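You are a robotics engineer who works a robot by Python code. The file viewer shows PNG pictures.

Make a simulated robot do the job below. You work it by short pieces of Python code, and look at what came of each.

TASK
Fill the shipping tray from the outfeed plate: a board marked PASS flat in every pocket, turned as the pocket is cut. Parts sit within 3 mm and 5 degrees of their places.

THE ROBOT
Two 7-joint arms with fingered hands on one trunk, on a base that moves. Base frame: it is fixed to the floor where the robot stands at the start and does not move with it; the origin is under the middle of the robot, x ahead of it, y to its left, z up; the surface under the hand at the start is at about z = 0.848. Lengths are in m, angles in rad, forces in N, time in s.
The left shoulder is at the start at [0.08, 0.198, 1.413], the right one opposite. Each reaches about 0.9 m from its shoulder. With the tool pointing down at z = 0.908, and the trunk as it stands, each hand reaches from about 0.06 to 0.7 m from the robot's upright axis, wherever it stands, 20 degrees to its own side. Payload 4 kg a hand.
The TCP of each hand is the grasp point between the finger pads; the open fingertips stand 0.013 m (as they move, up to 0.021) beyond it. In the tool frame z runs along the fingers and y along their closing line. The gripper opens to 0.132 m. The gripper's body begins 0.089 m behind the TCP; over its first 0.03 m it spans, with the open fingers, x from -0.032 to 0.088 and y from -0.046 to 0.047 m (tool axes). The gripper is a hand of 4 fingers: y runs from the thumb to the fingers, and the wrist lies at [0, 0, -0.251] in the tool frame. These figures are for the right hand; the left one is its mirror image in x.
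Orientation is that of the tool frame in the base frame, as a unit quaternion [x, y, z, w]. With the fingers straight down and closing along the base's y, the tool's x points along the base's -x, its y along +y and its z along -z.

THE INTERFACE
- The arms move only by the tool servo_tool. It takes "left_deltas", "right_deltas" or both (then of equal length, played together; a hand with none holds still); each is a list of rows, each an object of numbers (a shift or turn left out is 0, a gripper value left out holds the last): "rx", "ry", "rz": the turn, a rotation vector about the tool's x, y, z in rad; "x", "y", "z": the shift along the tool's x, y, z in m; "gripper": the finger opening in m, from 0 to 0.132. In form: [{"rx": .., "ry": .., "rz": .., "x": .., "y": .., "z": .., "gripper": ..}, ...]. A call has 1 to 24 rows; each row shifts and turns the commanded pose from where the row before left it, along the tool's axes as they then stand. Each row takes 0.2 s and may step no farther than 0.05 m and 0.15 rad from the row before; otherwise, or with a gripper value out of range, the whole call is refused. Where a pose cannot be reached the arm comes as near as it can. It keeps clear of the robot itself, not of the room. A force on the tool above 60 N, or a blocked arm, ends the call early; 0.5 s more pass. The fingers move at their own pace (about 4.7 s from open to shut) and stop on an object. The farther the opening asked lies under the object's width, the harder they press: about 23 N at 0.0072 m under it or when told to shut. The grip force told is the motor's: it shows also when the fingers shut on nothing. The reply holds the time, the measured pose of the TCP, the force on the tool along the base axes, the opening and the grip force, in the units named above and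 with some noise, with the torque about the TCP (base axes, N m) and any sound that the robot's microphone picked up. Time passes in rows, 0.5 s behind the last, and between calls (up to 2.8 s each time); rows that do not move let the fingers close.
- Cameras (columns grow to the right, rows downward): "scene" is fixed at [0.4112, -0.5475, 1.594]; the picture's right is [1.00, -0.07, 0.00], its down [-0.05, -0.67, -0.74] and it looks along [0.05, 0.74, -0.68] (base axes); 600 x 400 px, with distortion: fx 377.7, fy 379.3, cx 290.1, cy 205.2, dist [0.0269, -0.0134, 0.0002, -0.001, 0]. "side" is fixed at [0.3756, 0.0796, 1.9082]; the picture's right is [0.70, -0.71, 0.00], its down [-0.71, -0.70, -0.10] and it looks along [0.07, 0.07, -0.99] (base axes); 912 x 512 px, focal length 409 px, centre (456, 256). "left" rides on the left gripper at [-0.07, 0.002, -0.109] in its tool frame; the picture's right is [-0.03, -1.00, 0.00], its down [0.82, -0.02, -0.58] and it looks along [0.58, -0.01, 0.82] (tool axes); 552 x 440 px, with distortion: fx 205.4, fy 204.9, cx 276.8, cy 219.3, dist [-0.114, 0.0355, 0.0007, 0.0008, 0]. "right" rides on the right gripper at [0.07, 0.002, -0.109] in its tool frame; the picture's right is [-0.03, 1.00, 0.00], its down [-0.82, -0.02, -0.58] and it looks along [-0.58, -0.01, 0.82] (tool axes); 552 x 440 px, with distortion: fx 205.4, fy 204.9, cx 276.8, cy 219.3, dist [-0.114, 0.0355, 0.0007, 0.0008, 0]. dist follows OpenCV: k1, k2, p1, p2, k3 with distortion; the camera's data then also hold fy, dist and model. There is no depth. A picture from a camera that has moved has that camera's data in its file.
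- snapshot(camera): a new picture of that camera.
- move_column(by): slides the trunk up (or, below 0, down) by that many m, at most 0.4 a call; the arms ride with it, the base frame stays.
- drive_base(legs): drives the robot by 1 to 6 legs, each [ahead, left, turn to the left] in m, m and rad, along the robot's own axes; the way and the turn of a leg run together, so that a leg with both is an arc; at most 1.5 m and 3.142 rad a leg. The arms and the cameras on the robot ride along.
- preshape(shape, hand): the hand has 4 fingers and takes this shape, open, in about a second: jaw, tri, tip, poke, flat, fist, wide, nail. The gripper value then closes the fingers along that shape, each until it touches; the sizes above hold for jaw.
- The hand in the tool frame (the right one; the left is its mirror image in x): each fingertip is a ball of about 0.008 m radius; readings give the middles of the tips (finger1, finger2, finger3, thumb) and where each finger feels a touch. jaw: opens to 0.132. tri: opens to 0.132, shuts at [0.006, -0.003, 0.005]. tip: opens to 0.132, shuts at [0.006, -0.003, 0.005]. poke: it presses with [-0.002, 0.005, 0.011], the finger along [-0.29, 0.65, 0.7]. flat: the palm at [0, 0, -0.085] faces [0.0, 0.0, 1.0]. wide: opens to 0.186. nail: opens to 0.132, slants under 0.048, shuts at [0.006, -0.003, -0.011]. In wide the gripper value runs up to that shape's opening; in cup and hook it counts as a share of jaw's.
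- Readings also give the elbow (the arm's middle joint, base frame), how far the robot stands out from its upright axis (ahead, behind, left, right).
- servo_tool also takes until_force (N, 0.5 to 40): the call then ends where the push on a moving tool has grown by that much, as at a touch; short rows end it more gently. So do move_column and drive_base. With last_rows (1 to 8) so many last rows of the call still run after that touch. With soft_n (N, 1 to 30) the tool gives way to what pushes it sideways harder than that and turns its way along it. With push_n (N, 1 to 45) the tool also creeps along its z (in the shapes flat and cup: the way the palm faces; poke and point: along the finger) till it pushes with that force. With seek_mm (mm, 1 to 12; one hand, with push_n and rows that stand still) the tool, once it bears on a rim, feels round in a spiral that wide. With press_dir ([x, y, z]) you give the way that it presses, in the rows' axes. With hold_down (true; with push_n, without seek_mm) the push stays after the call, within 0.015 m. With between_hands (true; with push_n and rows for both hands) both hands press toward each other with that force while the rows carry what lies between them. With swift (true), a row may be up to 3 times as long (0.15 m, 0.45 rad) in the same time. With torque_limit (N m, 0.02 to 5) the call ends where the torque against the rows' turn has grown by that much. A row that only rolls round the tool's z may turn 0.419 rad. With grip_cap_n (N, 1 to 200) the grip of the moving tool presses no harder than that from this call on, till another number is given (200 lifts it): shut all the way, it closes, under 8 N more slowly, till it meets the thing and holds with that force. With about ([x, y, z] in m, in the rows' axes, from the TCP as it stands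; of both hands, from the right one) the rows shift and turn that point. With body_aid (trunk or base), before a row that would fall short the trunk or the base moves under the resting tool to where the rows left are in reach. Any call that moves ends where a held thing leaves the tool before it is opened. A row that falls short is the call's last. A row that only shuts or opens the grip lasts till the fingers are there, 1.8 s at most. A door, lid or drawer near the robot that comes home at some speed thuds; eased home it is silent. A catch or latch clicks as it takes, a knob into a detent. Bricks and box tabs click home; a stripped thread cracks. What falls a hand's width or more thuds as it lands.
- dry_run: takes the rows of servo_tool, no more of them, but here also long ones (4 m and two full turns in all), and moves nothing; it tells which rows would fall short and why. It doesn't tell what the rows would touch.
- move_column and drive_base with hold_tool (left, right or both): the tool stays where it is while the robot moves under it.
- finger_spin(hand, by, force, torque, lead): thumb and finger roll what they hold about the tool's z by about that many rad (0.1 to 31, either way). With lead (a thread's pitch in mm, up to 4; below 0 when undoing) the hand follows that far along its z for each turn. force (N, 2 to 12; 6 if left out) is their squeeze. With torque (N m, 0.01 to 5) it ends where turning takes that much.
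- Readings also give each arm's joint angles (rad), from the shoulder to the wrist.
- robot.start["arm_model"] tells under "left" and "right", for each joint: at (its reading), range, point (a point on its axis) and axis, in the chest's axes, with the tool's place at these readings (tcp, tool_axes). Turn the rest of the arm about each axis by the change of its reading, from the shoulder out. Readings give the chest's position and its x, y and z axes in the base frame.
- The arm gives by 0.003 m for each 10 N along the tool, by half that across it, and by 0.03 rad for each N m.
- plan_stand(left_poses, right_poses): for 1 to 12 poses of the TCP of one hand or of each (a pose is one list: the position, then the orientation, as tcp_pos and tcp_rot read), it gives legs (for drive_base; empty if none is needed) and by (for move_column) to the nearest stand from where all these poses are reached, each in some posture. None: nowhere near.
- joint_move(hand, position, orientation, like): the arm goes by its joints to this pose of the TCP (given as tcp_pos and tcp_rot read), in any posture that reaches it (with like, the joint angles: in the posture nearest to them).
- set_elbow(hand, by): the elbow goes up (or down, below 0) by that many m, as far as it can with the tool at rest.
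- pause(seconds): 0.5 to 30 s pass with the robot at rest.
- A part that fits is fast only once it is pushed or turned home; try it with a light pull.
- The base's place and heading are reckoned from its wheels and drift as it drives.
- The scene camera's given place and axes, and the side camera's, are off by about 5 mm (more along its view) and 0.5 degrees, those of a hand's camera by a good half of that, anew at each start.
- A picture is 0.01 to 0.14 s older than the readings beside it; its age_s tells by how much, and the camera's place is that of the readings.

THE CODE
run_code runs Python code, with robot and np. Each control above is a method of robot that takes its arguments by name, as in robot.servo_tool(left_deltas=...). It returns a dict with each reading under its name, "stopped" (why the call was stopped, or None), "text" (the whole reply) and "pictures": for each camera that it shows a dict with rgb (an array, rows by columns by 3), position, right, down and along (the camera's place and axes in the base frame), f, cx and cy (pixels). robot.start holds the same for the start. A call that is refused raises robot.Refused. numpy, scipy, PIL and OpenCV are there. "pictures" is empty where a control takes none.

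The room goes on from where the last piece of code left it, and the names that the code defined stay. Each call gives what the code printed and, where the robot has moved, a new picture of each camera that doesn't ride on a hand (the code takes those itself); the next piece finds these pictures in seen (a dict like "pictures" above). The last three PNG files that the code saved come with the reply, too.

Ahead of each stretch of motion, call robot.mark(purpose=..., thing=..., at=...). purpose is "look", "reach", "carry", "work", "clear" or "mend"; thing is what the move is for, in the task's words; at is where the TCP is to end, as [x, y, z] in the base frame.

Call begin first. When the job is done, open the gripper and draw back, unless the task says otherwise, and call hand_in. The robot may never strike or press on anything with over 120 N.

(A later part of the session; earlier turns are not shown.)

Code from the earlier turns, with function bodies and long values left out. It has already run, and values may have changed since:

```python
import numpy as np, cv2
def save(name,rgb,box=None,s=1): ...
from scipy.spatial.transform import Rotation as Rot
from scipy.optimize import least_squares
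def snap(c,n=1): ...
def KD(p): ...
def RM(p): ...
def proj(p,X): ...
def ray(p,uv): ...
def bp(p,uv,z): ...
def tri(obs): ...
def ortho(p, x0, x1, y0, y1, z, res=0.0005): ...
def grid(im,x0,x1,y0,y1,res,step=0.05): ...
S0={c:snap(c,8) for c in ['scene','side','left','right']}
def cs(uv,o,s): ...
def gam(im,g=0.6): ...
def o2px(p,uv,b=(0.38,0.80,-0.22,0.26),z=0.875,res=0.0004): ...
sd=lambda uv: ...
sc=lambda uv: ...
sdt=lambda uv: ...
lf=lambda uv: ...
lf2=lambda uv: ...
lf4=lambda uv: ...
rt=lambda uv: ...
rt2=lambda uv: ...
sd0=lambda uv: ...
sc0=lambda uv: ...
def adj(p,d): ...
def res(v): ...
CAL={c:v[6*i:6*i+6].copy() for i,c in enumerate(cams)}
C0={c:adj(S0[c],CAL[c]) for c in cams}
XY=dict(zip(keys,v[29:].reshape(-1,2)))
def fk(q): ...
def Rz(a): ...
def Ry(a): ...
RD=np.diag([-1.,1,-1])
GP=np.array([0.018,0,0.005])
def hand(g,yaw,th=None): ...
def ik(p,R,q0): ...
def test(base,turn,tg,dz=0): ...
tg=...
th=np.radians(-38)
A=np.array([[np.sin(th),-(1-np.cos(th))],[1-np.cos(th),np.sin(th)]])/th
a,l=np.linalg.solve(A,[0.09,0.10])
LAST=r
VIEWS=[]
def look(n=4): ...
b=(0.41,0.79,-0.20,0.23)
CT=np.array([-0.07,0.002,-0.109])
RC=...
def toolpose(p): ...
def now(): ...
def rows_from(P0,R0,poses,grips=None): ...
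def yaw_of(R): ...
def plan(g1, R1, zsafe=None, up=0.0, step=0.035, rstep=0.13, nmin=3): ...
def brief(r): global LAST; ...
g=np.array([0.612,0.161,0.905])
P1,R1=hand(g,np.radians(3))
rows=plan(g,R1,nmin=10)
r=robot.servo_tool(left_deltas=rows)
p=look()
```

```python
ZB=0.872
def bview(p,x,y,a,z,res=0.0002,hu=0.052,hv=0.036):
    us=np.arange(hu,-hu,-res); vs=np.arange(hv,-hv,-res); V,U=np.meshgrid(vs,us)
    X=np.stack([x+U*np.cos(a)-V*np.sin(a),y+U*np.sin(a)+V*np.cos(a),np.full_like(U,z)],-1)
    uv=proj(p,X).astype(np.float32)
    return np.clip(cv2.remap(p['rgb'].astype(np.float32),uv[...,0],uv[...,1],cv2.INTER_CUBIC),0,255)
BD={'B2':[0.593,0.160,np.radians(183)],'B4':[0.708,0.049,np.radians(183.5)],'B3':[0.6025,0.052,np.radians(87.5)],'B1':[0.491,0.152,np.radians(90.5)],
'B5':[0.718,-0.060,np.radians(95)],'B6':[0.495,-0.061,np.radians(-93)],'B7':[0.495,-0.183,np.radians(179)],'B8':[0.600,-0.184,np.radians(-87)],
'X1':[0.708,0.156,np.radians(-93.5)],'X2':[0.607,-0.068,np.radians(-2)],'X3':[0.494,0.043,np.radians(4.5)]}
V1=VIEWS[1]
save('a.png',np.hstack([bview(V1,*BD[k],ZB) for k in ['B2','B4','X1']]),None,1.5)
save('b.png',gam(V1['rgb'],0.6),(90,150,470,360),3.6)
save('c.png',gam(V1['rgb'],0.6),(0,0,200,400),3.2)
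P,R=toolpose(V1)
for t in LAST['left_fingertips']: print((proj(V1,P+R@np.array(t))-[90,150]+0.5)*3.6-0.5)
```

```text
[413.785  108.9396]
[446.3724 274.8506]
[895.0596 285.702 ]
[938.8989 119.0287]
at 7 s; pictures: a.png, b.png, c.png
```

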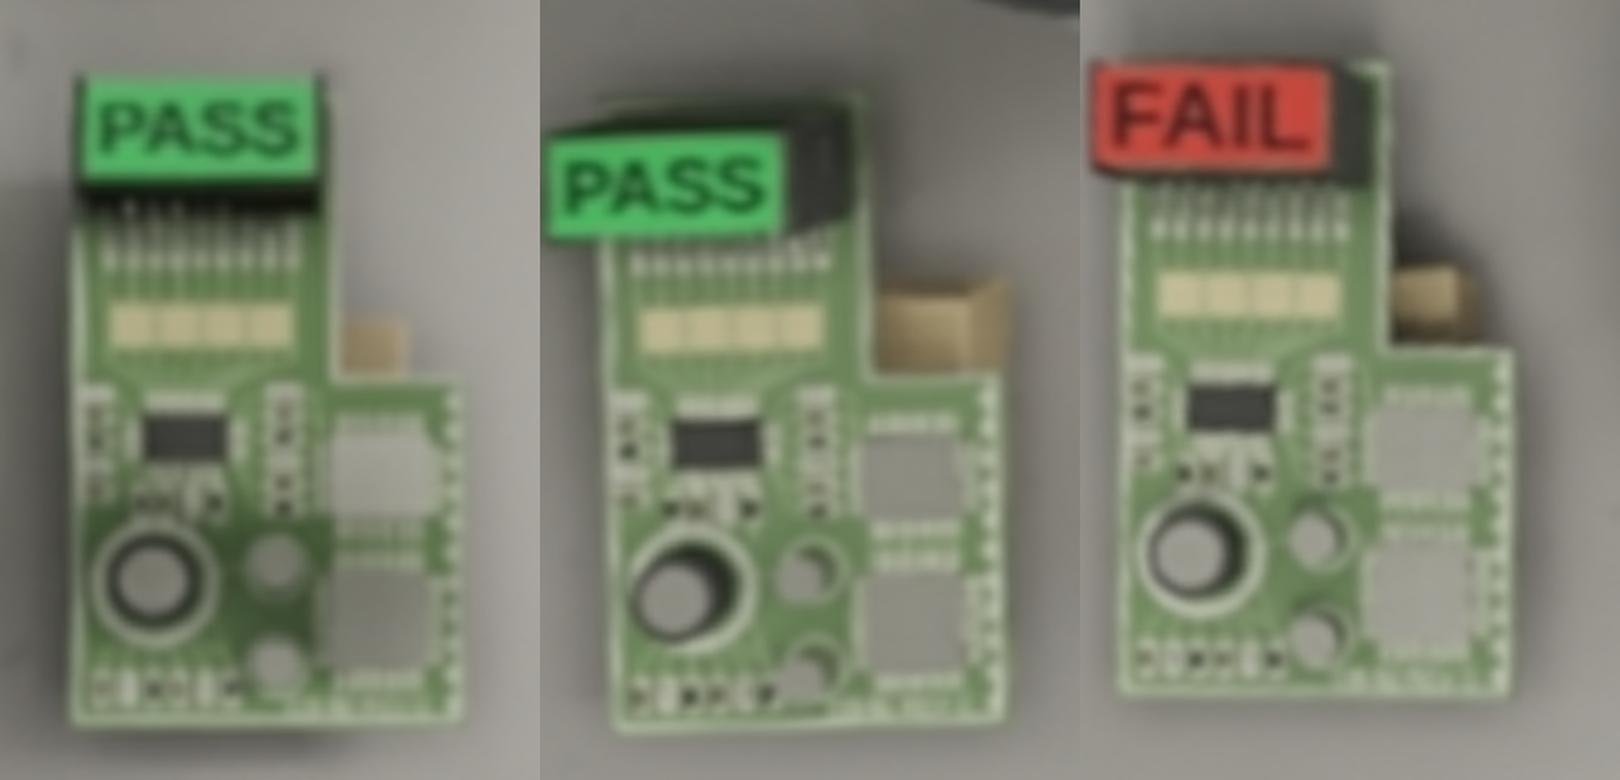

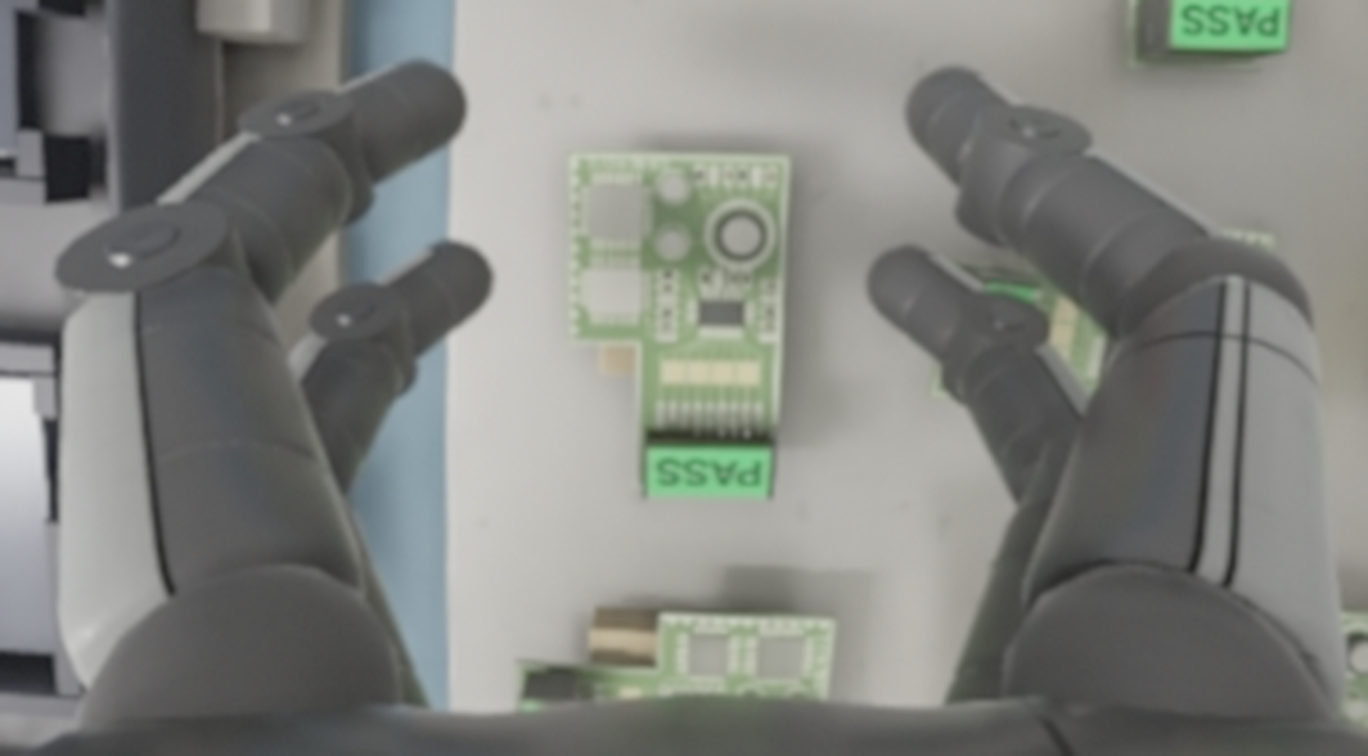

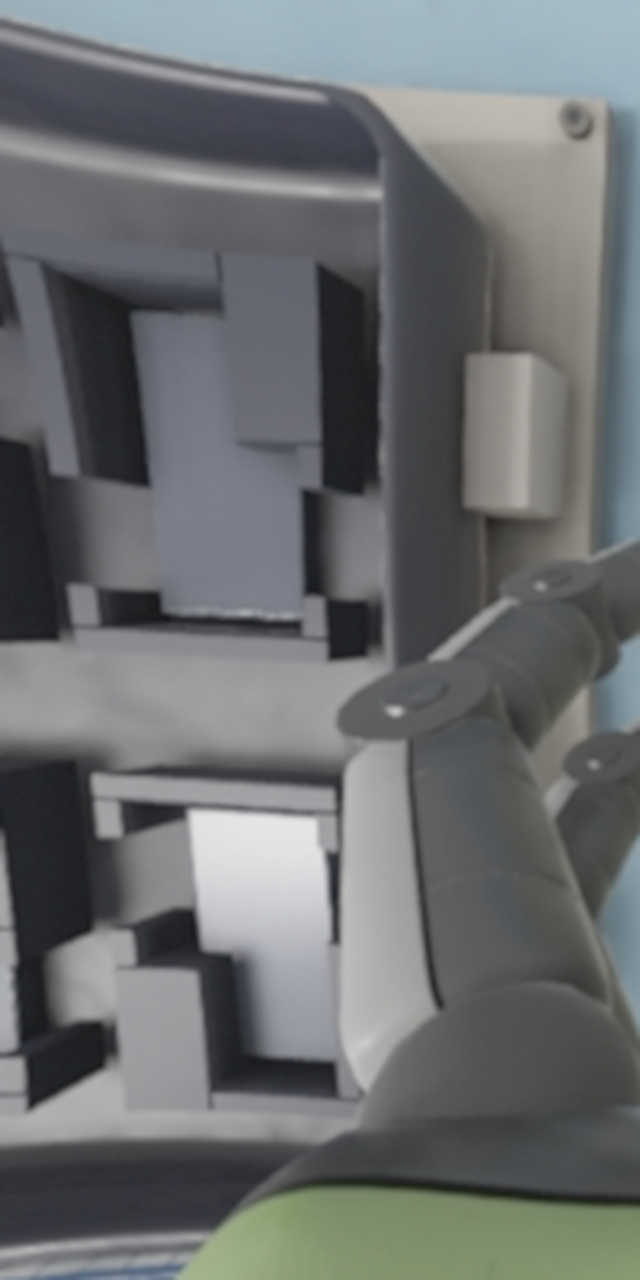

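```python
from scipy.ndimage import map_coordinates, gaussian_filter
RES=0.0004; HU,HV=0.052,0.036
def feat(im):
    g=np.log(np.maximum(im,1)+20); f=g[...,2]*0.7+g[...,0]*0.3
    return gaussian_filter(f,1.0)-gaussian_filter(f,7)
us=np.arange(HU,-HU,-RES); vs=np.arange(HV,-HV,-RES); VV,UU=np.meshgrid(vs,us)
a=BD['B2'][2]; B2t=[0.593-0.0022*np.cos(a)-0.0002*np.sin(a),0.160-0.0022*np.sin(a)+0.0002*np.cos(a),a]
TIM=bview(V1,*B2t,ZB,RES); TF=feat(TIM)
MASK=(UU>-0.0420)&(np.abs(VV)<0.0257)&((UU<0.0035)|((VV>-0.009)&(UU<0.016)))
MASK&=np.hypot(UU+0.0232,VV-0.015)>0.0075
for c in [(-0.0215,-0.001),(-0.0345,-0.001)]: MASK&=np.hypot(UU-c[0],VV-c[1])>0.005
for c in [(-0.008,-0.0155),(-0.029,-0.0155)]: MASK&=~((np.abs(UU-c[0])<0.008)&(np.abs(VV-c[1])<0.0075))
CP=np.array([[-0.038,0.022],[-0.038,-0.022],[0.0,-0.022],[0.012,0.022]])
def b2w(pose,uv,z):
    x,y,a=pose[:3]; uv=np.atleast_2d(uv)
    return np.c_[x+uv[:,0]*np.cos(a)-uv[:,1]*np.sin(a),y+uv[:,0]*np.sin(a)+uv[:,1]*np.cos(a),np.full(len(uv),z)]
def match(p,pose,z,mode=cv2.MOTION_AFFINE):
    pose=list(pose); best=(-1,)
    r0,r1,c0,c1=85,240,22,158
    for da in np.radians([-4,-2,0,2,4]):
        F=feat(bview(p,pose[0],pose[1],pose[2]+da,z,RES)).astype(np.float32)
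        cc=cv2.matchTemplate(F,(TF*MASK)[r0:r1,c0:c1].astype(np.float32),cv2.TM_CCORR_NORMED)
        i,j=np.unravel_index(cc.argmax(),cc.shape)
        if cc[i,j]>best[0]: best=(cc[i,j],da,-(i-r0)*RES,-(j-c0)*RES)
    pose[2]+=best[1]; pose[:2]=b2w(pose,[best[2],best[3]],z)[0,:2]
    F=feat(bview(p,*pose,z,RES))
    I,J=np.nonzero(MASK); T=TF[MASK]; T=(T-T.mean())/T.std(); ic,jc=I.mean(),J.mean()
    def W(w,I,J): return I+w[0]+(w[2]*(I-ic)+w[3]*(J-jc))/60, J+w[1]+(w[4]*(I-ic)+w[5]*(J-jc))/60
    def f(w):
        s=map_coordinates(F,W(w,I,J),order=1,mode='nearest'); return (s-s.mean())/s.std()-T
    s=least_squares(f,np.zeros(6)+1e-3,diff_step=None,x_scale=1,loss='soft_l1',f_scale=0.5)
    i,j=W(s.x,(HU-CP[:,0])/RES,(HV-CP[:,1])/RES)
    return proj(p,b2w(pose,np.c_[HU-i*RES,HV-j*RES],z)),1-np.mean(s.fun**2)/2
BOBS=[]
for vi,ks in [(0,['B3','B6','X1','X3','B1']),(1,['B2','B4','X1','X2']),(0,['X2'])]:
    for k in ks:
        uv,q=match(VIEWS[vi],BD[k],ZB); print(vi,k,round(q,2)); 
        if q>0.6: BOBS.append((vi,k,uv))
def tipedges(p,tips):
    # silhouette points of the fingertip balls
    P,R=toolpose(p); out=[]; g=gaussian_filter(p['rgb'].mean(2),0.5)
    for t in tips:
        c=proj(p,P+R@t)+[2.5,0]; a0=np.radians(-30 if t[1]>0 else -140); pts=[]
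        for a in a0+np.radians(np.linspace(-65,65,14)):
            rr=np.arange(6,19,0.1); s=map_coordinates(g,[c[1]+rr*np.sin(a),c[0]+rr*np.cos(a)],order=3)
            d=np.gradient(s); k=d.argmax()
            if d[k]>1.2: pts.append(c+rr[k]*np.array([np.cos(a),np.sin(a)]))
        out.append(np.array(pts))
    return out
def tips_of(w): 
    h=w/2+0.0077; return np.array([[-0.0178,h,0.0051],[0.0178,h,0.0051],[0.0178,-h,0.0051],[-0.0178,-h,0.0051]])
TOBS=[(1,t,e) for t,e in zip(tips_of(0.0736),tipedges(V1,tips_of(0.0736)))]
def cal(p,h=None):
    h=HE if h is None else h
    P,R=toolpose(p); q=dict(p); Rc=R@Rot.from_rotvec(h[3:6]).as_matrix()@RC
    q['position']=P+R@(CT+h[:3]); q['right'],q['down'],q['along']=Rc.T; return q
def BA():
    ks=sorted({k for _,k,_ in BOBS}); vis=sorted({v for v,_,_ in BOBS})
    def f(v):
        h=v[:6]; z,sc,rad=v[6:9]; B=dict(zip(ks,v[9:9+3*len(ks)].reshape(-1,3))); dv=dict(zip(vis,v[9+3*len(ks):].reshape(-1,6))); r=[]
        for vi,k,uv in BOBS: r+=list(((proj(adj(cal(VIEWS[vi],h),dv[vi]),b2w(B[k],CP*sc,z))-uv)/0.2).ravel())
        for vi,t,e in TOBS:
            q=cal(VIEWS[vi],h); P,R=toolpose(VIEWS[vi]); d=ray(q,e); c=P+R@t-q['position']
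            r+=list((np.linalg.norm(np.cross(d,c),axis=1)-rad)/0.0007)
        r+=list(h[:3]/0.002)+list(h[3:]/0.005)
        for vi in vis: r+=list(dv[vi][:3]/0.0003)+list(dv[vi][3:]/0.001)
        return np.array(r)
    s=least_squares(f,np.r_[np.zeros(6),0.872,1,0.008,np.ravel([BD[k] for k in ks]),np.zeros(6*len(vis))],loss='soft_l1',x_scale=0.001)
    sd=np.sqrt(np.diag(np.linalg.inv(s.jac.T@s.jac)))
    print('HE',s.x[:6],'z,scale,rad',s.x[6:9],'\nsd',sd[:9],'rms',np.sqrt(np.mean(s.fun[:8*len(BOBS)]**2)))
    return s.x[:6],s.x[6],s.x[7],dict(zip(ks,s.x[9:9+3*len(ks)].reshape(-1,3)))
HE,ZB1,SC,BB=BA()
for k in BB: print(k,BB[k][:2],np.degrees(BB[k][2]))
q=cal(V1); P,R=toolpose(V1)
for n,uv,x in [('distal',(297,113),-0.027),('distal out',(240,122),-0.027),('mid',(140,243),-0.030),('mid out',(57,270),-0.030),('distal far',(357,310),0.009),('far out',(310,320),0.009),('distalR',(1035,128),-0.027),('distalR out',(1091,138),-0.027)]:
    d=R.T@ray(q,cs(uv,(90,150),3.6))[0]; o=R.T@(q['position']-P); print(n,o+d*(x-o[0])/d[0])
```

```text
0 B3 0.92
0 B6 0.9
0 X1 0.79
0 X3 0.8
0 B1 0.7
1 B2 1.0
1 B4 0.84
1 X1 0.89
1 X2 0.81
0 X2 0.42
HE [ 0.0011  0.0007  0.0015 -0.0002 -0.0005  0.008 ] z,scale,rad [0.8724 0.9851 0.0078] 
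sd [0.0005 0.0003 0.001  0.0018 0.0023 0.0031 0.0013 0.0059 0.0003] rms 0.7644683657011916
B1 [0.4919 0.1561] 91.2454506147492
B2 [0.5945 0.1615] 182.62870297268677
B3 [0.6039 0.054 ] 86.52829466200592
B4 [0.7075 0.0505] 184.51145141694846
B6 [ 0.4959 -0.0587] -93.45331140510447
X1 [0.7101 0.1551] -94.38237961324711
X2 [ 0.609  -0.0656] -2.6047055378163035
X3 [0.4963 0.0457] 4.399108822453892
distal [-0.027   0.0537 -0.0167]
distal out [-0.027   0.0606 -0.0194]
mid [-0.03    0.0533 -0.0524]
mid out [-0.03    0.0589 -0.0568]
distal far [ 0.009   0.0539 -0.0156]
far out [ 0.009   0.0609 -0.0183]
distalR [-0.027  -0.047  -0.0181]
distalR out [-0.027  -0.0539 -0.0206]
at 7 s; pictures: none, as the robot has not moved
```

```python
q=cal(V1); q0=cal(VIEWS[0]); c3=lambda uv:cs(uv,(0,0),3.2)
for zw in [0.885,0.887,0.889]:
    W=bp(q,[c3(u) for u in [(318,262),(329,660),(75,648),(92,772),(124,1110),(338,786),(69,584),(52,474),(322,490),(326,597)]],zw); print(zw,W[:,:2].round(4).tolist())
def zfor(p,uv,y):
    d=ray(p,uv)[0]; return (p['position']+d*(y-p['position'][1])/d[1])
zw=0.887; W=bp(q,[c3(u) for u in [(318,262),(329,660),(75,648)]],zw)
print('floor',zfor(q,c3((364,291)),W[0,1]),zfor(q,c3((368,655)),W[1,1]))
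for z in [0.877,0.879,0.881]: 
    A=bp(q,[c3((158,560)),c3((302,560))],z); print(z,A[:,1],A[:,1].mean(),(W[1,1]+W[2,1])/2)
for z in [0.885,0.89,0.895,0.90,0.905]:
    print(z,'rim inner',bp(q,[c3((379,300))],z)[0],bp(cal(S0['left']),[cs((921,40),(0,0),4),cs((965,40),(0,0),4)],z)[:,1], 'wall',bp(cal(S0['left']),[cs((828,174),(0,0),4)],0.887)[0])
save('a.png',gam(VIEWS[0]['rgb'],0.8),(470,0,552,110),9)
save('b.png',gam(V1['rgb'],0.8),(460,70,552,290),6)
b=(0.44,0.78,0.56,0.72); S1=adj(snap('side',6),CAL['side'])
save('c.png',np.hstack([grid(gam(ortho(c,*b,0.895,0.00035)),*b,0.00035,0.02) for c in [S1,C0['scene']]]))
```

```text
0.885 [[0.7172, 0.3116], [0.6178, 0.3104], [0.6167, 0.3807], [0.5828, 0.3797], [0.4813, 0.3785], [0.5837, 0.3094], [0.6336, 0.3804], [0.6613, 0.3809], [0.6615, 0.3114], [0.6342, 0.3107]]
0.887 [[0.7162, 0.3098], [0.618, 0.3086], [0.617, 0.378], [0.5834, 0.3771], [0.4833, 0.3759], [0.5844, 0.3076], [0.6336, 0.3777], [0.661, 0.3782], [0.6612, 0.3096], [0.6343, 0.3089]]
0.889 [[0.7152, 0.308], [0.6182, 0.3068], [0.6172, 0.3754], [0.5841, 0.3744], [0.4852, 0.3732], [0.585, 0.3058], [0.6337, 0.375], [0.6607, 0.3755], [0.6609, 0.3078], [0.6343, 0.3071]]
floor [0.7163 0.3098 0.8732] [0.6186 0.3086 0.8735]
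0.877 [0.3667 0.3249] 0.3458051315601244 0.3433206672310668
0.879 [0.3644 0.323 ] 0.3436749123500438 0.3433206672310668
0.881 [0.362  0.3211] 0.3415446931399634 0.3433206672310668
0.885 rim inner [0.7088 0.2961 0.885 ] [0.2847 0.2763] wall [0.484  0.3051 0.887 ]
0.89 rim inner [0.7065 0.292  0.89  ] [0.2838 0.2756] wall [0.484  0.3051 0.887 ]
0.895 rim inner [0.7043 0.288  0.895 ] [0.2829 0.275 ] wall [0.484  0.3051 0.887 ]
0.9 rim inner [0.702  0.2839 0.9   ] [0.282  0.2743] wall [0.484  0.3051 0.887 ]
0.905 rim inner [0.6998 0.2799 0.905 ] [0.2811 0.2736] wall [0.484  0.3051 0.887 ]
at 7 s; pictures: a.png, b.png, c.png
```

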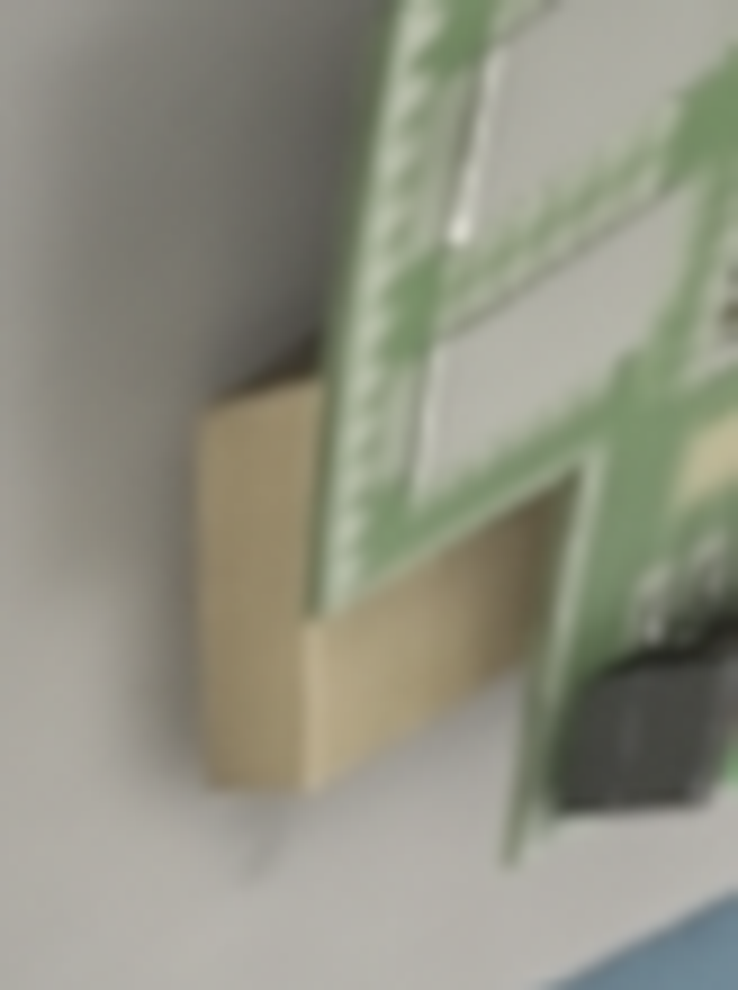

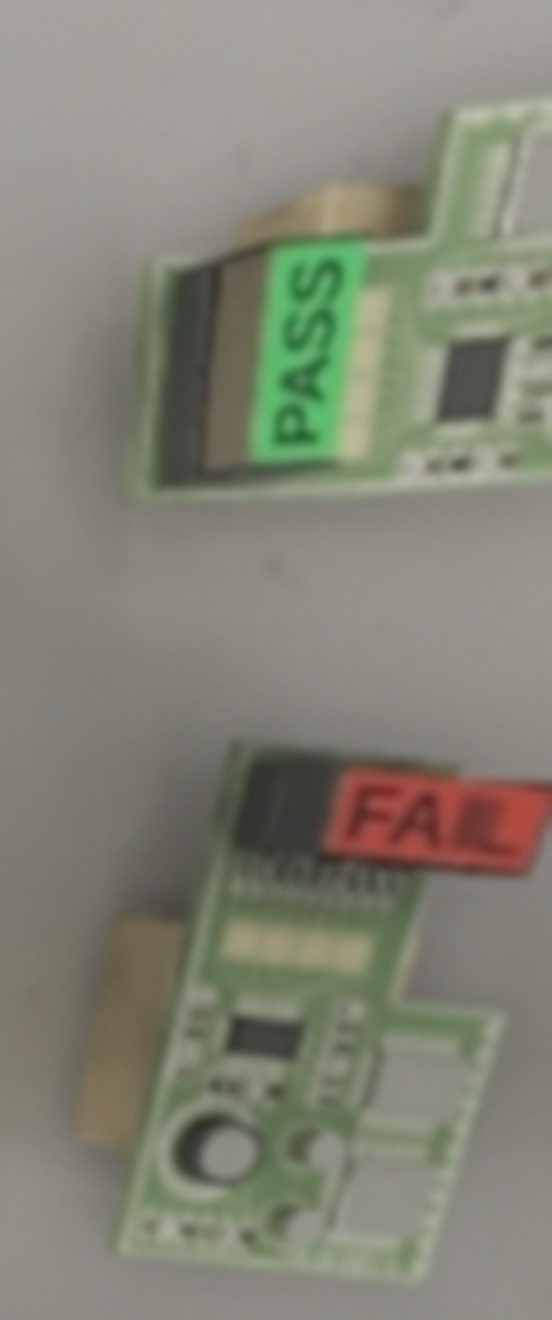

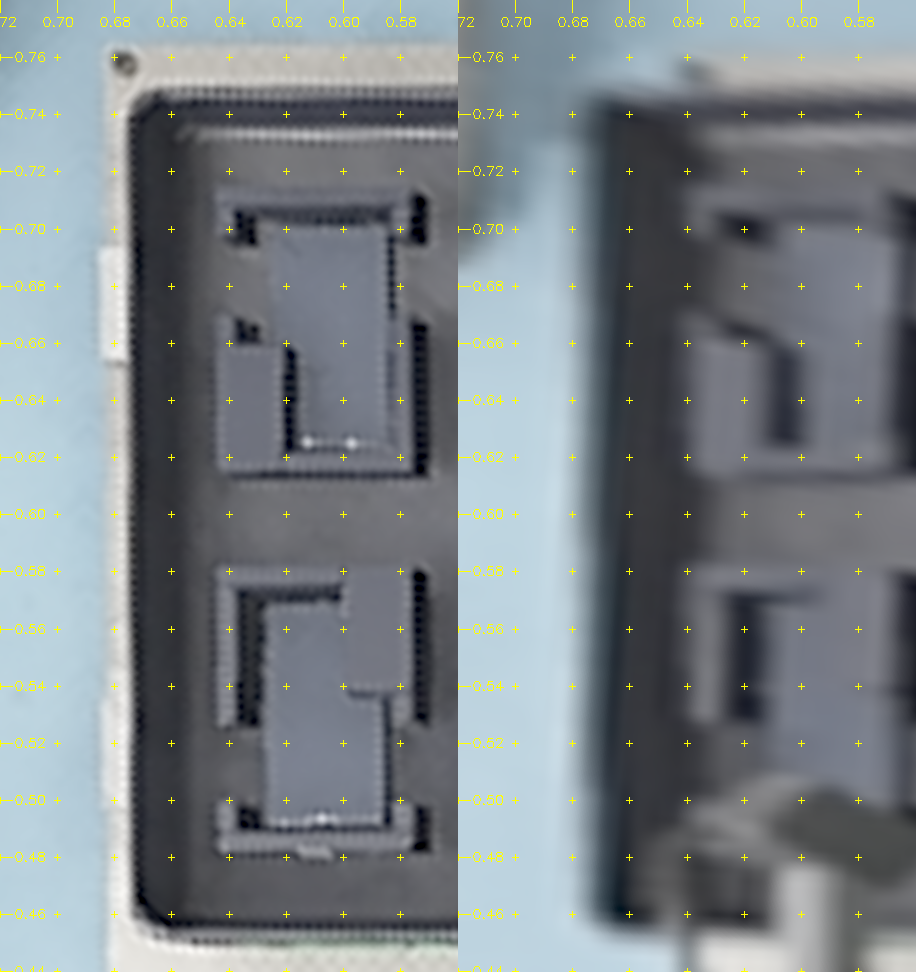

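```python
SC=0.988; ZB=0.872; UG=-0.0190
for k in BB: BD[k]=list(BB[k])
def fitboard(p,pose,z,free_z=False):
    q=cal(p); uv,s=match(q,pose,z)
    def f(v): return (proj(q,b2w(v[:3],CP*SC,v[3] if free_z else z))-uv).ravel()
    o=least_squares(f,np.r_[pose[:3],z],x_scale=0.001)
    return o.x,s,np.abs(o.fun).max(),uv
b,s,e,_=fitboard(V1,BD['B2'],ZB); print(b,s,e)
g=b2w(b,[UG,0],ZB)[0]; P1,R1=hand(g,b[2]-np.pi); print(g)
rows=plan(g,R1,step=0.012,nmin=5); rows[0]['gripper']=0.064
robot.mark(purpose="reach",thing="board marked PASS",at=P1.tolist())
r=robot.servo_tool(left_deltas=rows); brief(r)
p=look(); save('a.png',gam(p['rgb'],0.8),(150,140,410,350),5)
print(fitboard(p,b,ZB)[:3],fitboard(p,b,ZB,True)[:3])
```

```text
[0.5954 0.1616 3.1873 0.872 ] 0.9997971 0.03606166919638554
[0.6144 0.1624 0.872 ]
time_s: 8.5
left_tcp_pos: [0.6273, 0.1653, 0.8865]
left_tcp_rot: [-0.024, 0.97, 0.006, 0.243]
left_wrist_force: [-0.7, 0.6, 0.1]
left_ft_torque: [-0.02, 0.01, 0.01]
left_width: 0.0638
left_grip_force: 0.0
left_fingertips: [[-0.0181, 0.0407, 0.0049], [0.0178, 0.0402, 0.0049], [0.0181, -0.0403, 0.0049], [-0.018, -0.0404, 0.0047]]
left_joint angles: [0.435, -0.675, 0.689, 1.67, 0.278, -1.435, 2.269]
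left joints allow a turn about the tool's z of: [5.236, -0.698]
chest position: [0.0927, 0.1028, 1.4084]
pinch [0.6136 0.1623 0.8717] yaw 3.03 tilt/roll [ -0.109  -28.0156   0.0272] stopped None
code12:31: RuntimeWarning: invalid value encountered in divide
  s=map_coordinates(F,W(w,I,J),order=1,mode='nearest'); return (s-s.mean())/s.std()-T
Traceback (most recent call last):
  File "code14", line 15, in <module>
    print(fitboard(p,b,ZB)[:3],fitboard(p,b,ZB,True)[:3])
          ~~~~~~~~^^^^^^^^
  File "code14", line 5, in fitboard
    q=cal(p); uv,s=match(q,pose,z)
                   ~~~~~^^^^^^^^^^
  File "code12", line 32, in match
    s=least_squares(f,np.zeros(6)+1e-3,diff_step=None,x_scale=1,loss='soft_l1',f_scale=0.5)
ValueError: Residuals are not finite in the initial point.
at 9 s; pictures: scene, side, a.png
```

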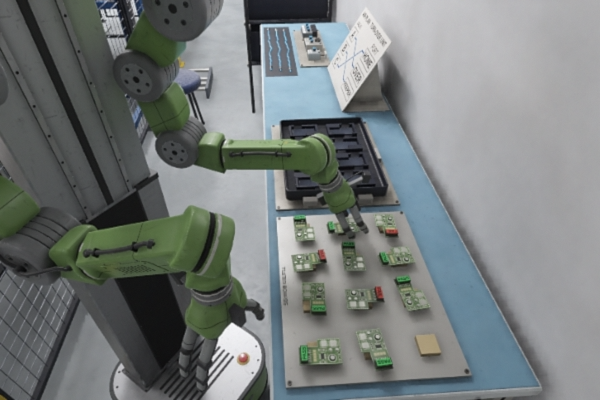

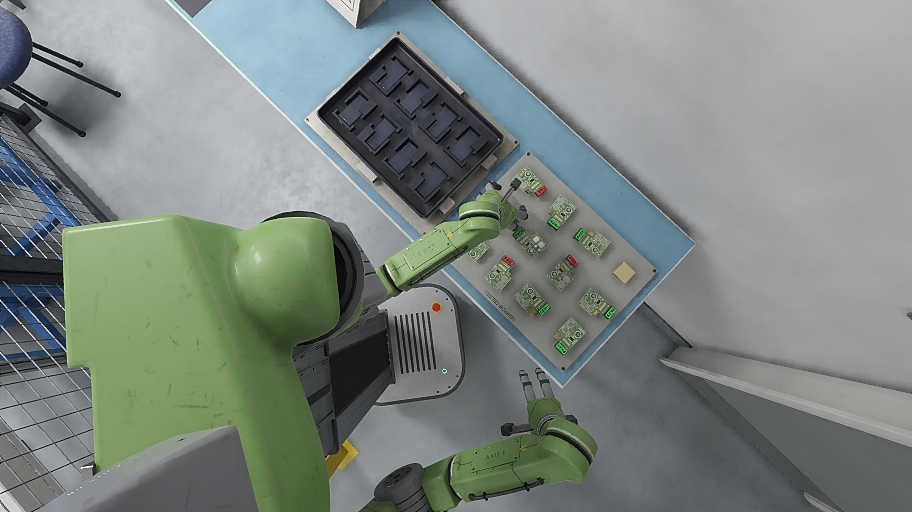

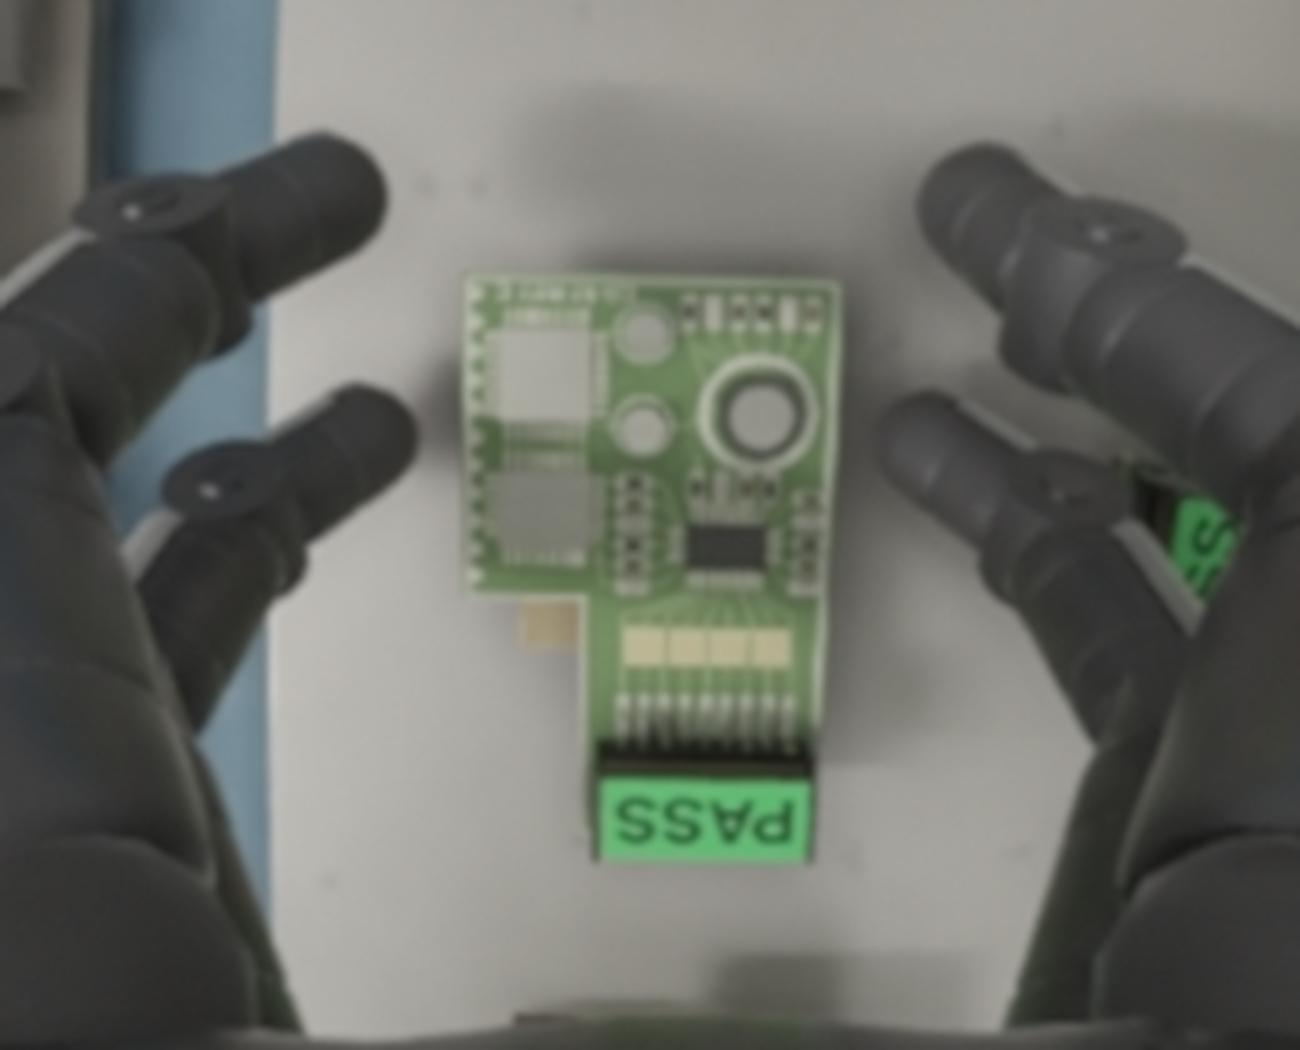

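```python
def fitboard(p,pose,z,free_z=False):
    q=cal(p); uv,s=match(q,list(pose[:3]),z)
    def f(v): return (proj(q,b2w(v[:3],CP*SC,v[3] if free_z else z))-uv).ravel()
    o=least_squares(f,np.r_[pose[:3],z],x_scale=0.001)
    return o.x,s,np.abs(o.fun).max(),uv
def addview(vi,ks,thr=0.72):
    for k in ks:
        try:
            o=fitboard(VIEWS[vi],BD[k],ZB); print(vi,k,o[0][:2],'%.2f'%np.degrees(o[0][2]),round(o[1],2),round(o[2],2))
            if o[1]>thr: BOBS.append((vi,k,o[3]))
        except Exception as e: print(k,e)
addview(2,['B2','B4','X1'])
T=np.array(LAST['left_fingertips']); E=tipedges(VIEWS[2],T); print([len(e) for e in E])
TOBS+=[(2,t,e) for t,e in zip(T,E) if len(e)>4]
HE,ZB1,SC1,BB=BA(); print(BB['B2'])
save('a.png',gam(VIEWS[2]['rgb'],0.8),None,2)
```

```text
2 B2 [0.5948 0.1609] 182.64 0.92 0.12
2 B4 [0.7077 0.0502] 184.58 0.8 0.35
2 X1 [0.7102 0.1545] -94.38 0.86 0.53
[14, 14, 7, 14]
HE [ 0.0012  0.0007  0.0018  0.0004 -0.0023  0.0082] z,scale,rad [0.8717 0.9865 0.0082] 
sd [0.0003 0.0002 0.0007 0.0015 0.0018 0.0023 0.001  0.005  0.0002] rms 0.7623828737704169
[0.5951 0.1612 3.1871]
at 9 s; pictures: a.png
```

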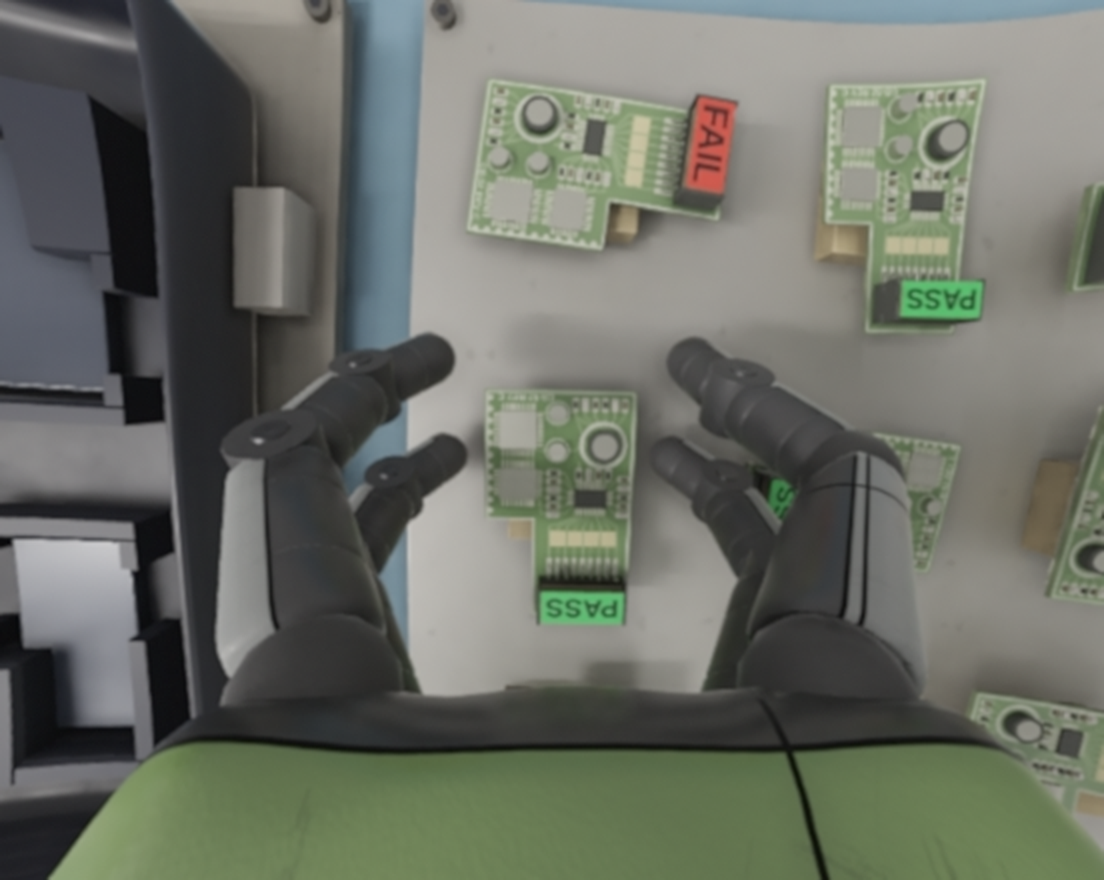

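```python
ZB=0.8716
for k in BB: BD[k]=list(BB[k])
robot.mark(purpose="reach",thing="board marked PASS",at=now()[0].tolist())
r=robot.servo_tool(left_deltas=[{'gripper':0.045},{}],grip_cap_n=15); brief(r)
p=look(); save('a.png',gam(p['rgb'],0.8),(150,140,410,350),5)
print(fitboard(p,BD['B2'],ZB)[:3],fitboard(p,BD['B2'],ZB,True)[:3])
```

```text
time_s: 10.0
left_tcp_pos: [0.629, 0.1636, 0.8874]
left_tcp_rot: [-0.024, 0.97, 0.006, 0.243]
left_wrist_force: [-0.1, 0.2, -0.1]
left_mean force: [-0.05, 0.14, 0.01]
left_ft_torque: [-0.03, 0.01, 0.04]
left_width: 0.046
left_grip_force: 0.0
left_fingertips: [[-0.0188, 0.0296, 0.0044], [0.0174, 0.0331, 0.005], [0.0181, -0.0327, 0.006], [-0.018, -0.0297, 0.0057]]
left_touch: [-, [0.0179, 0.0262, 0.0048], [0.0183, -0.0253, 0.0051], -]
left_joint angles: [0.435, -0.674, 0.691, 1.67, 0.278, -1.438, 2.271]
left joints allow a turn about the tool's z of: [5.236, -0.698]
chest position: [0.0928, 0.1027, 1.4084]
pinch [0.6148 0.1618 0.8735] yaw 2.97 tilt/roll [ -0.0825 -28.0831   0.0206] stopped None
(array([0.5961, 0.1608, 3.1957, 0.8716]), np.float32(0.9167385), np.float64(0.3626963019373193)) (array([0.5962, 0.1608, 3.1957, 0.8723]), np.float32(0.9167385), np.float64(0.18524922362252028))
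at 10 s; pictures: scene, side, a.png
```

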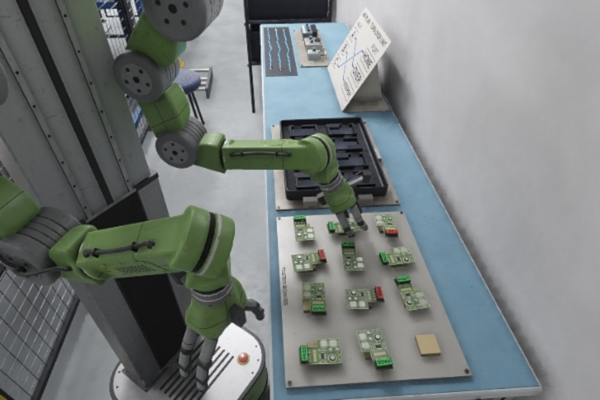

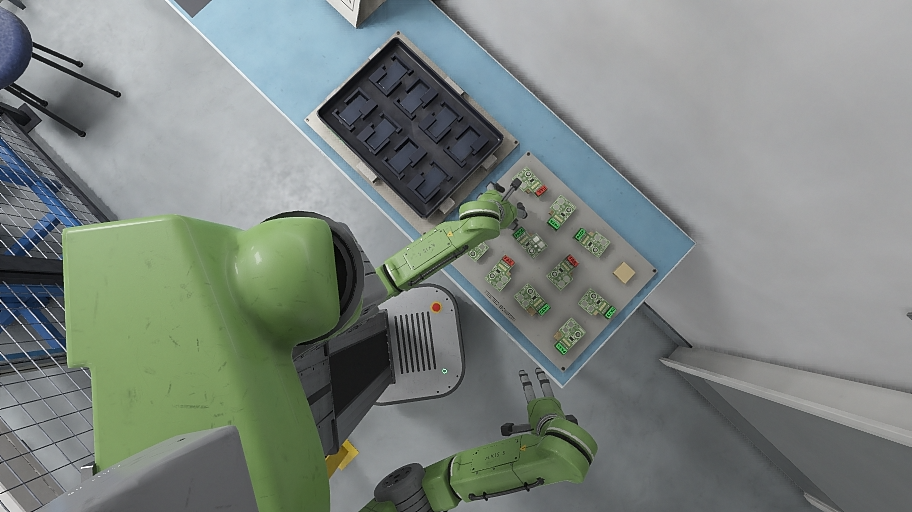

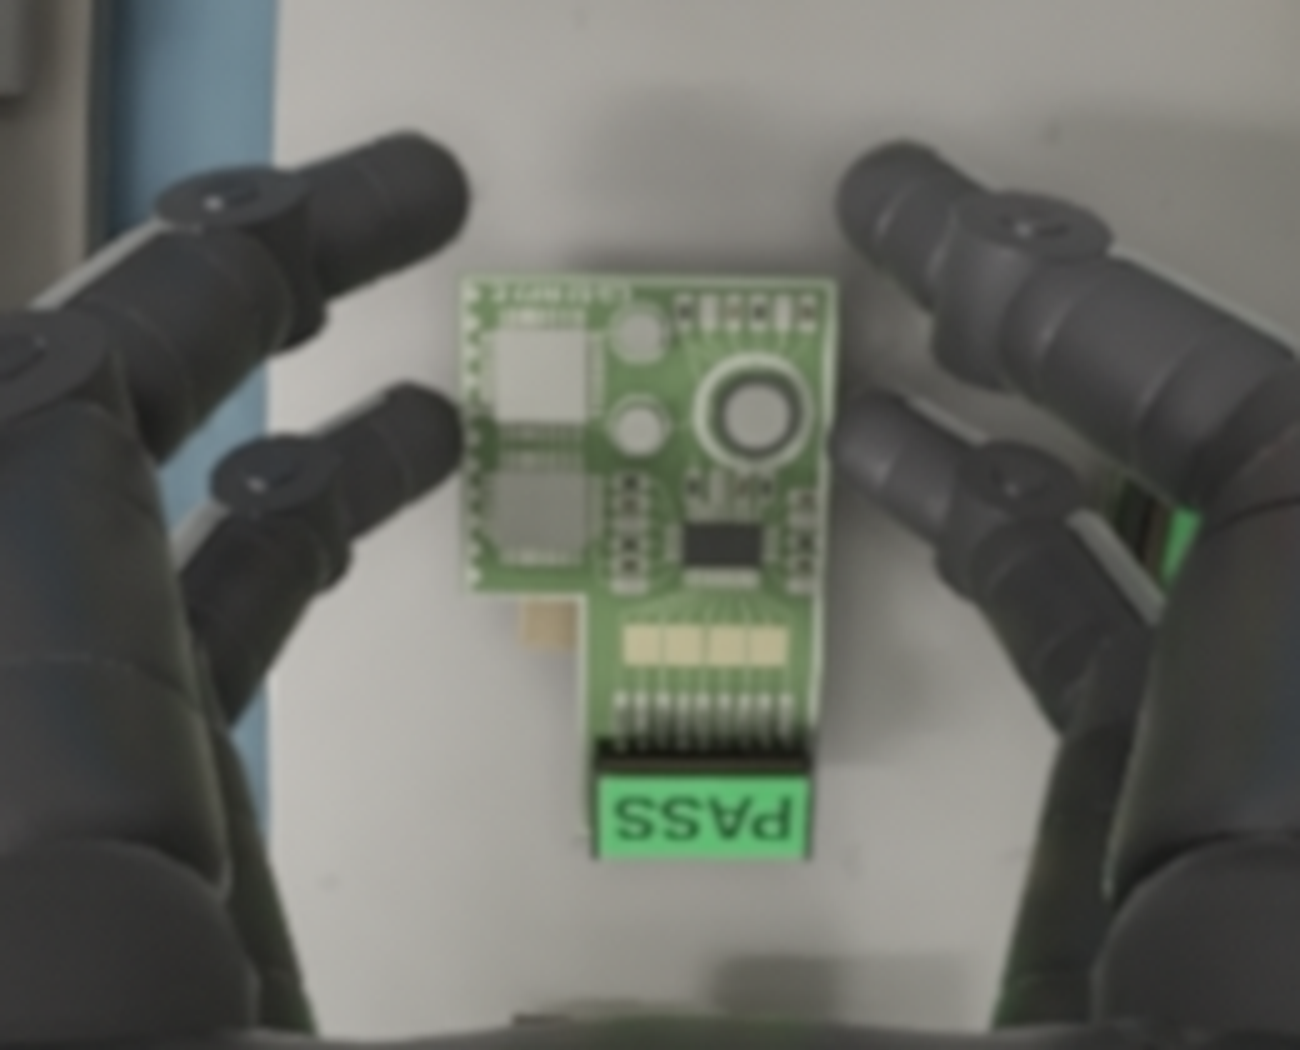

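```python
def straight(dW,steps,R=None):
    R=now()[1] if R is None else R
    d=R.T@np.array(dW,float); steps=np.array(steps,float)/np.sum(steps)
    return [dict(x=float(d[0]*s),y=float(d[1]*s),z=float(d[2]*s)) for s in steps]
PG=VIEWS[-1]
robot.mark(purpose="carry",thing="board marked PASS",at=(now()[0]+[0,0,0.02]).tolist())
r=robot.servo_tool(left_deltas=straight([0,0,0.02],[4,8,8])); brief(r)
p=look(); save('a.png',gam(p['rgb'],0.8),(150,140,410,350),5)
def inhand(p,flip):
    P,R=toolpose(p); g=P+R@GP; a=yaw_of(R)+(np.pi if flip else 0)
    o=fitboard(p,[g[0]-UG*np.cos(a),g[1]-UG*np.sin(a),a],g[2],True); b=o[0]
    rel=Rz(-b[2])@(g-np.r_[b[:2],b[3]])
    print('pinch in board',rel,'dyaw %.2f'%np.degrees(b[2]-a),'q %.2f e %.2f'%(o[1],o[2])); return b,o[3]
print(inhand(PG,True)[1],inhand(p,True)[1])
save('b.png',snap('scene',4)['rgb'],(310,180,390,250),12)
```

```text
time_s: 11.1
left_tcp_pos: [0.6272, 0.1624, 0.9056]
left_tcp_rot: [-0.024, 0.97, 0.006, 0.243]
left_wrist_force: [-0.1, -0.3, 0.0]
left_ft_torque: [0.0, 0.04, 0.0]
left_width: 0.046
left_grip_force: 0.0
left_fingertips: [[-0.0188, 0.0296, 0.0044], [0.0172, 0.0321, 0.006], [0.0174, -0.032, 0.0048], [-0.018, -0.0297, 0.0057]]
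left_touch: [-, [0.018, 0.0256, 0.0053], [0.0172, -0.0259, 0.0049], -]
left_joint angles: [0.435, -0.7, 0.731, 1.707, 0.305, -1.503, 2.286]
left joints allow a turn about the tool's z of: [5.236, -0.698]
chest position: [0.0928, 0.1027, 1.4084]
pinch [0.6136 0.1625 0.8919] yaw 2.92 tilt/roll [ -0.0195 -27.9862   0.0049] stopped None
pinch in board [-0.0186  0.      0.0011] dyaw 0.13 q 0.92 e 0.19
pinch in board [-0.0131 -0.0011  0.0011] dyaw -4.66 q 0.36 e 2.70
[[310.4106 201.3718]
 [247.3106 200.4963]
 [247.8393 253.6846]
 [308.2412 270.2109]] [[313.4097 193.7452]
 [254.1672 189.0104]
 [249.5987 246.0145]
 [304.8057 267.177 ]]
at 11 s; pictures: scene, side, a.png, b.png
```

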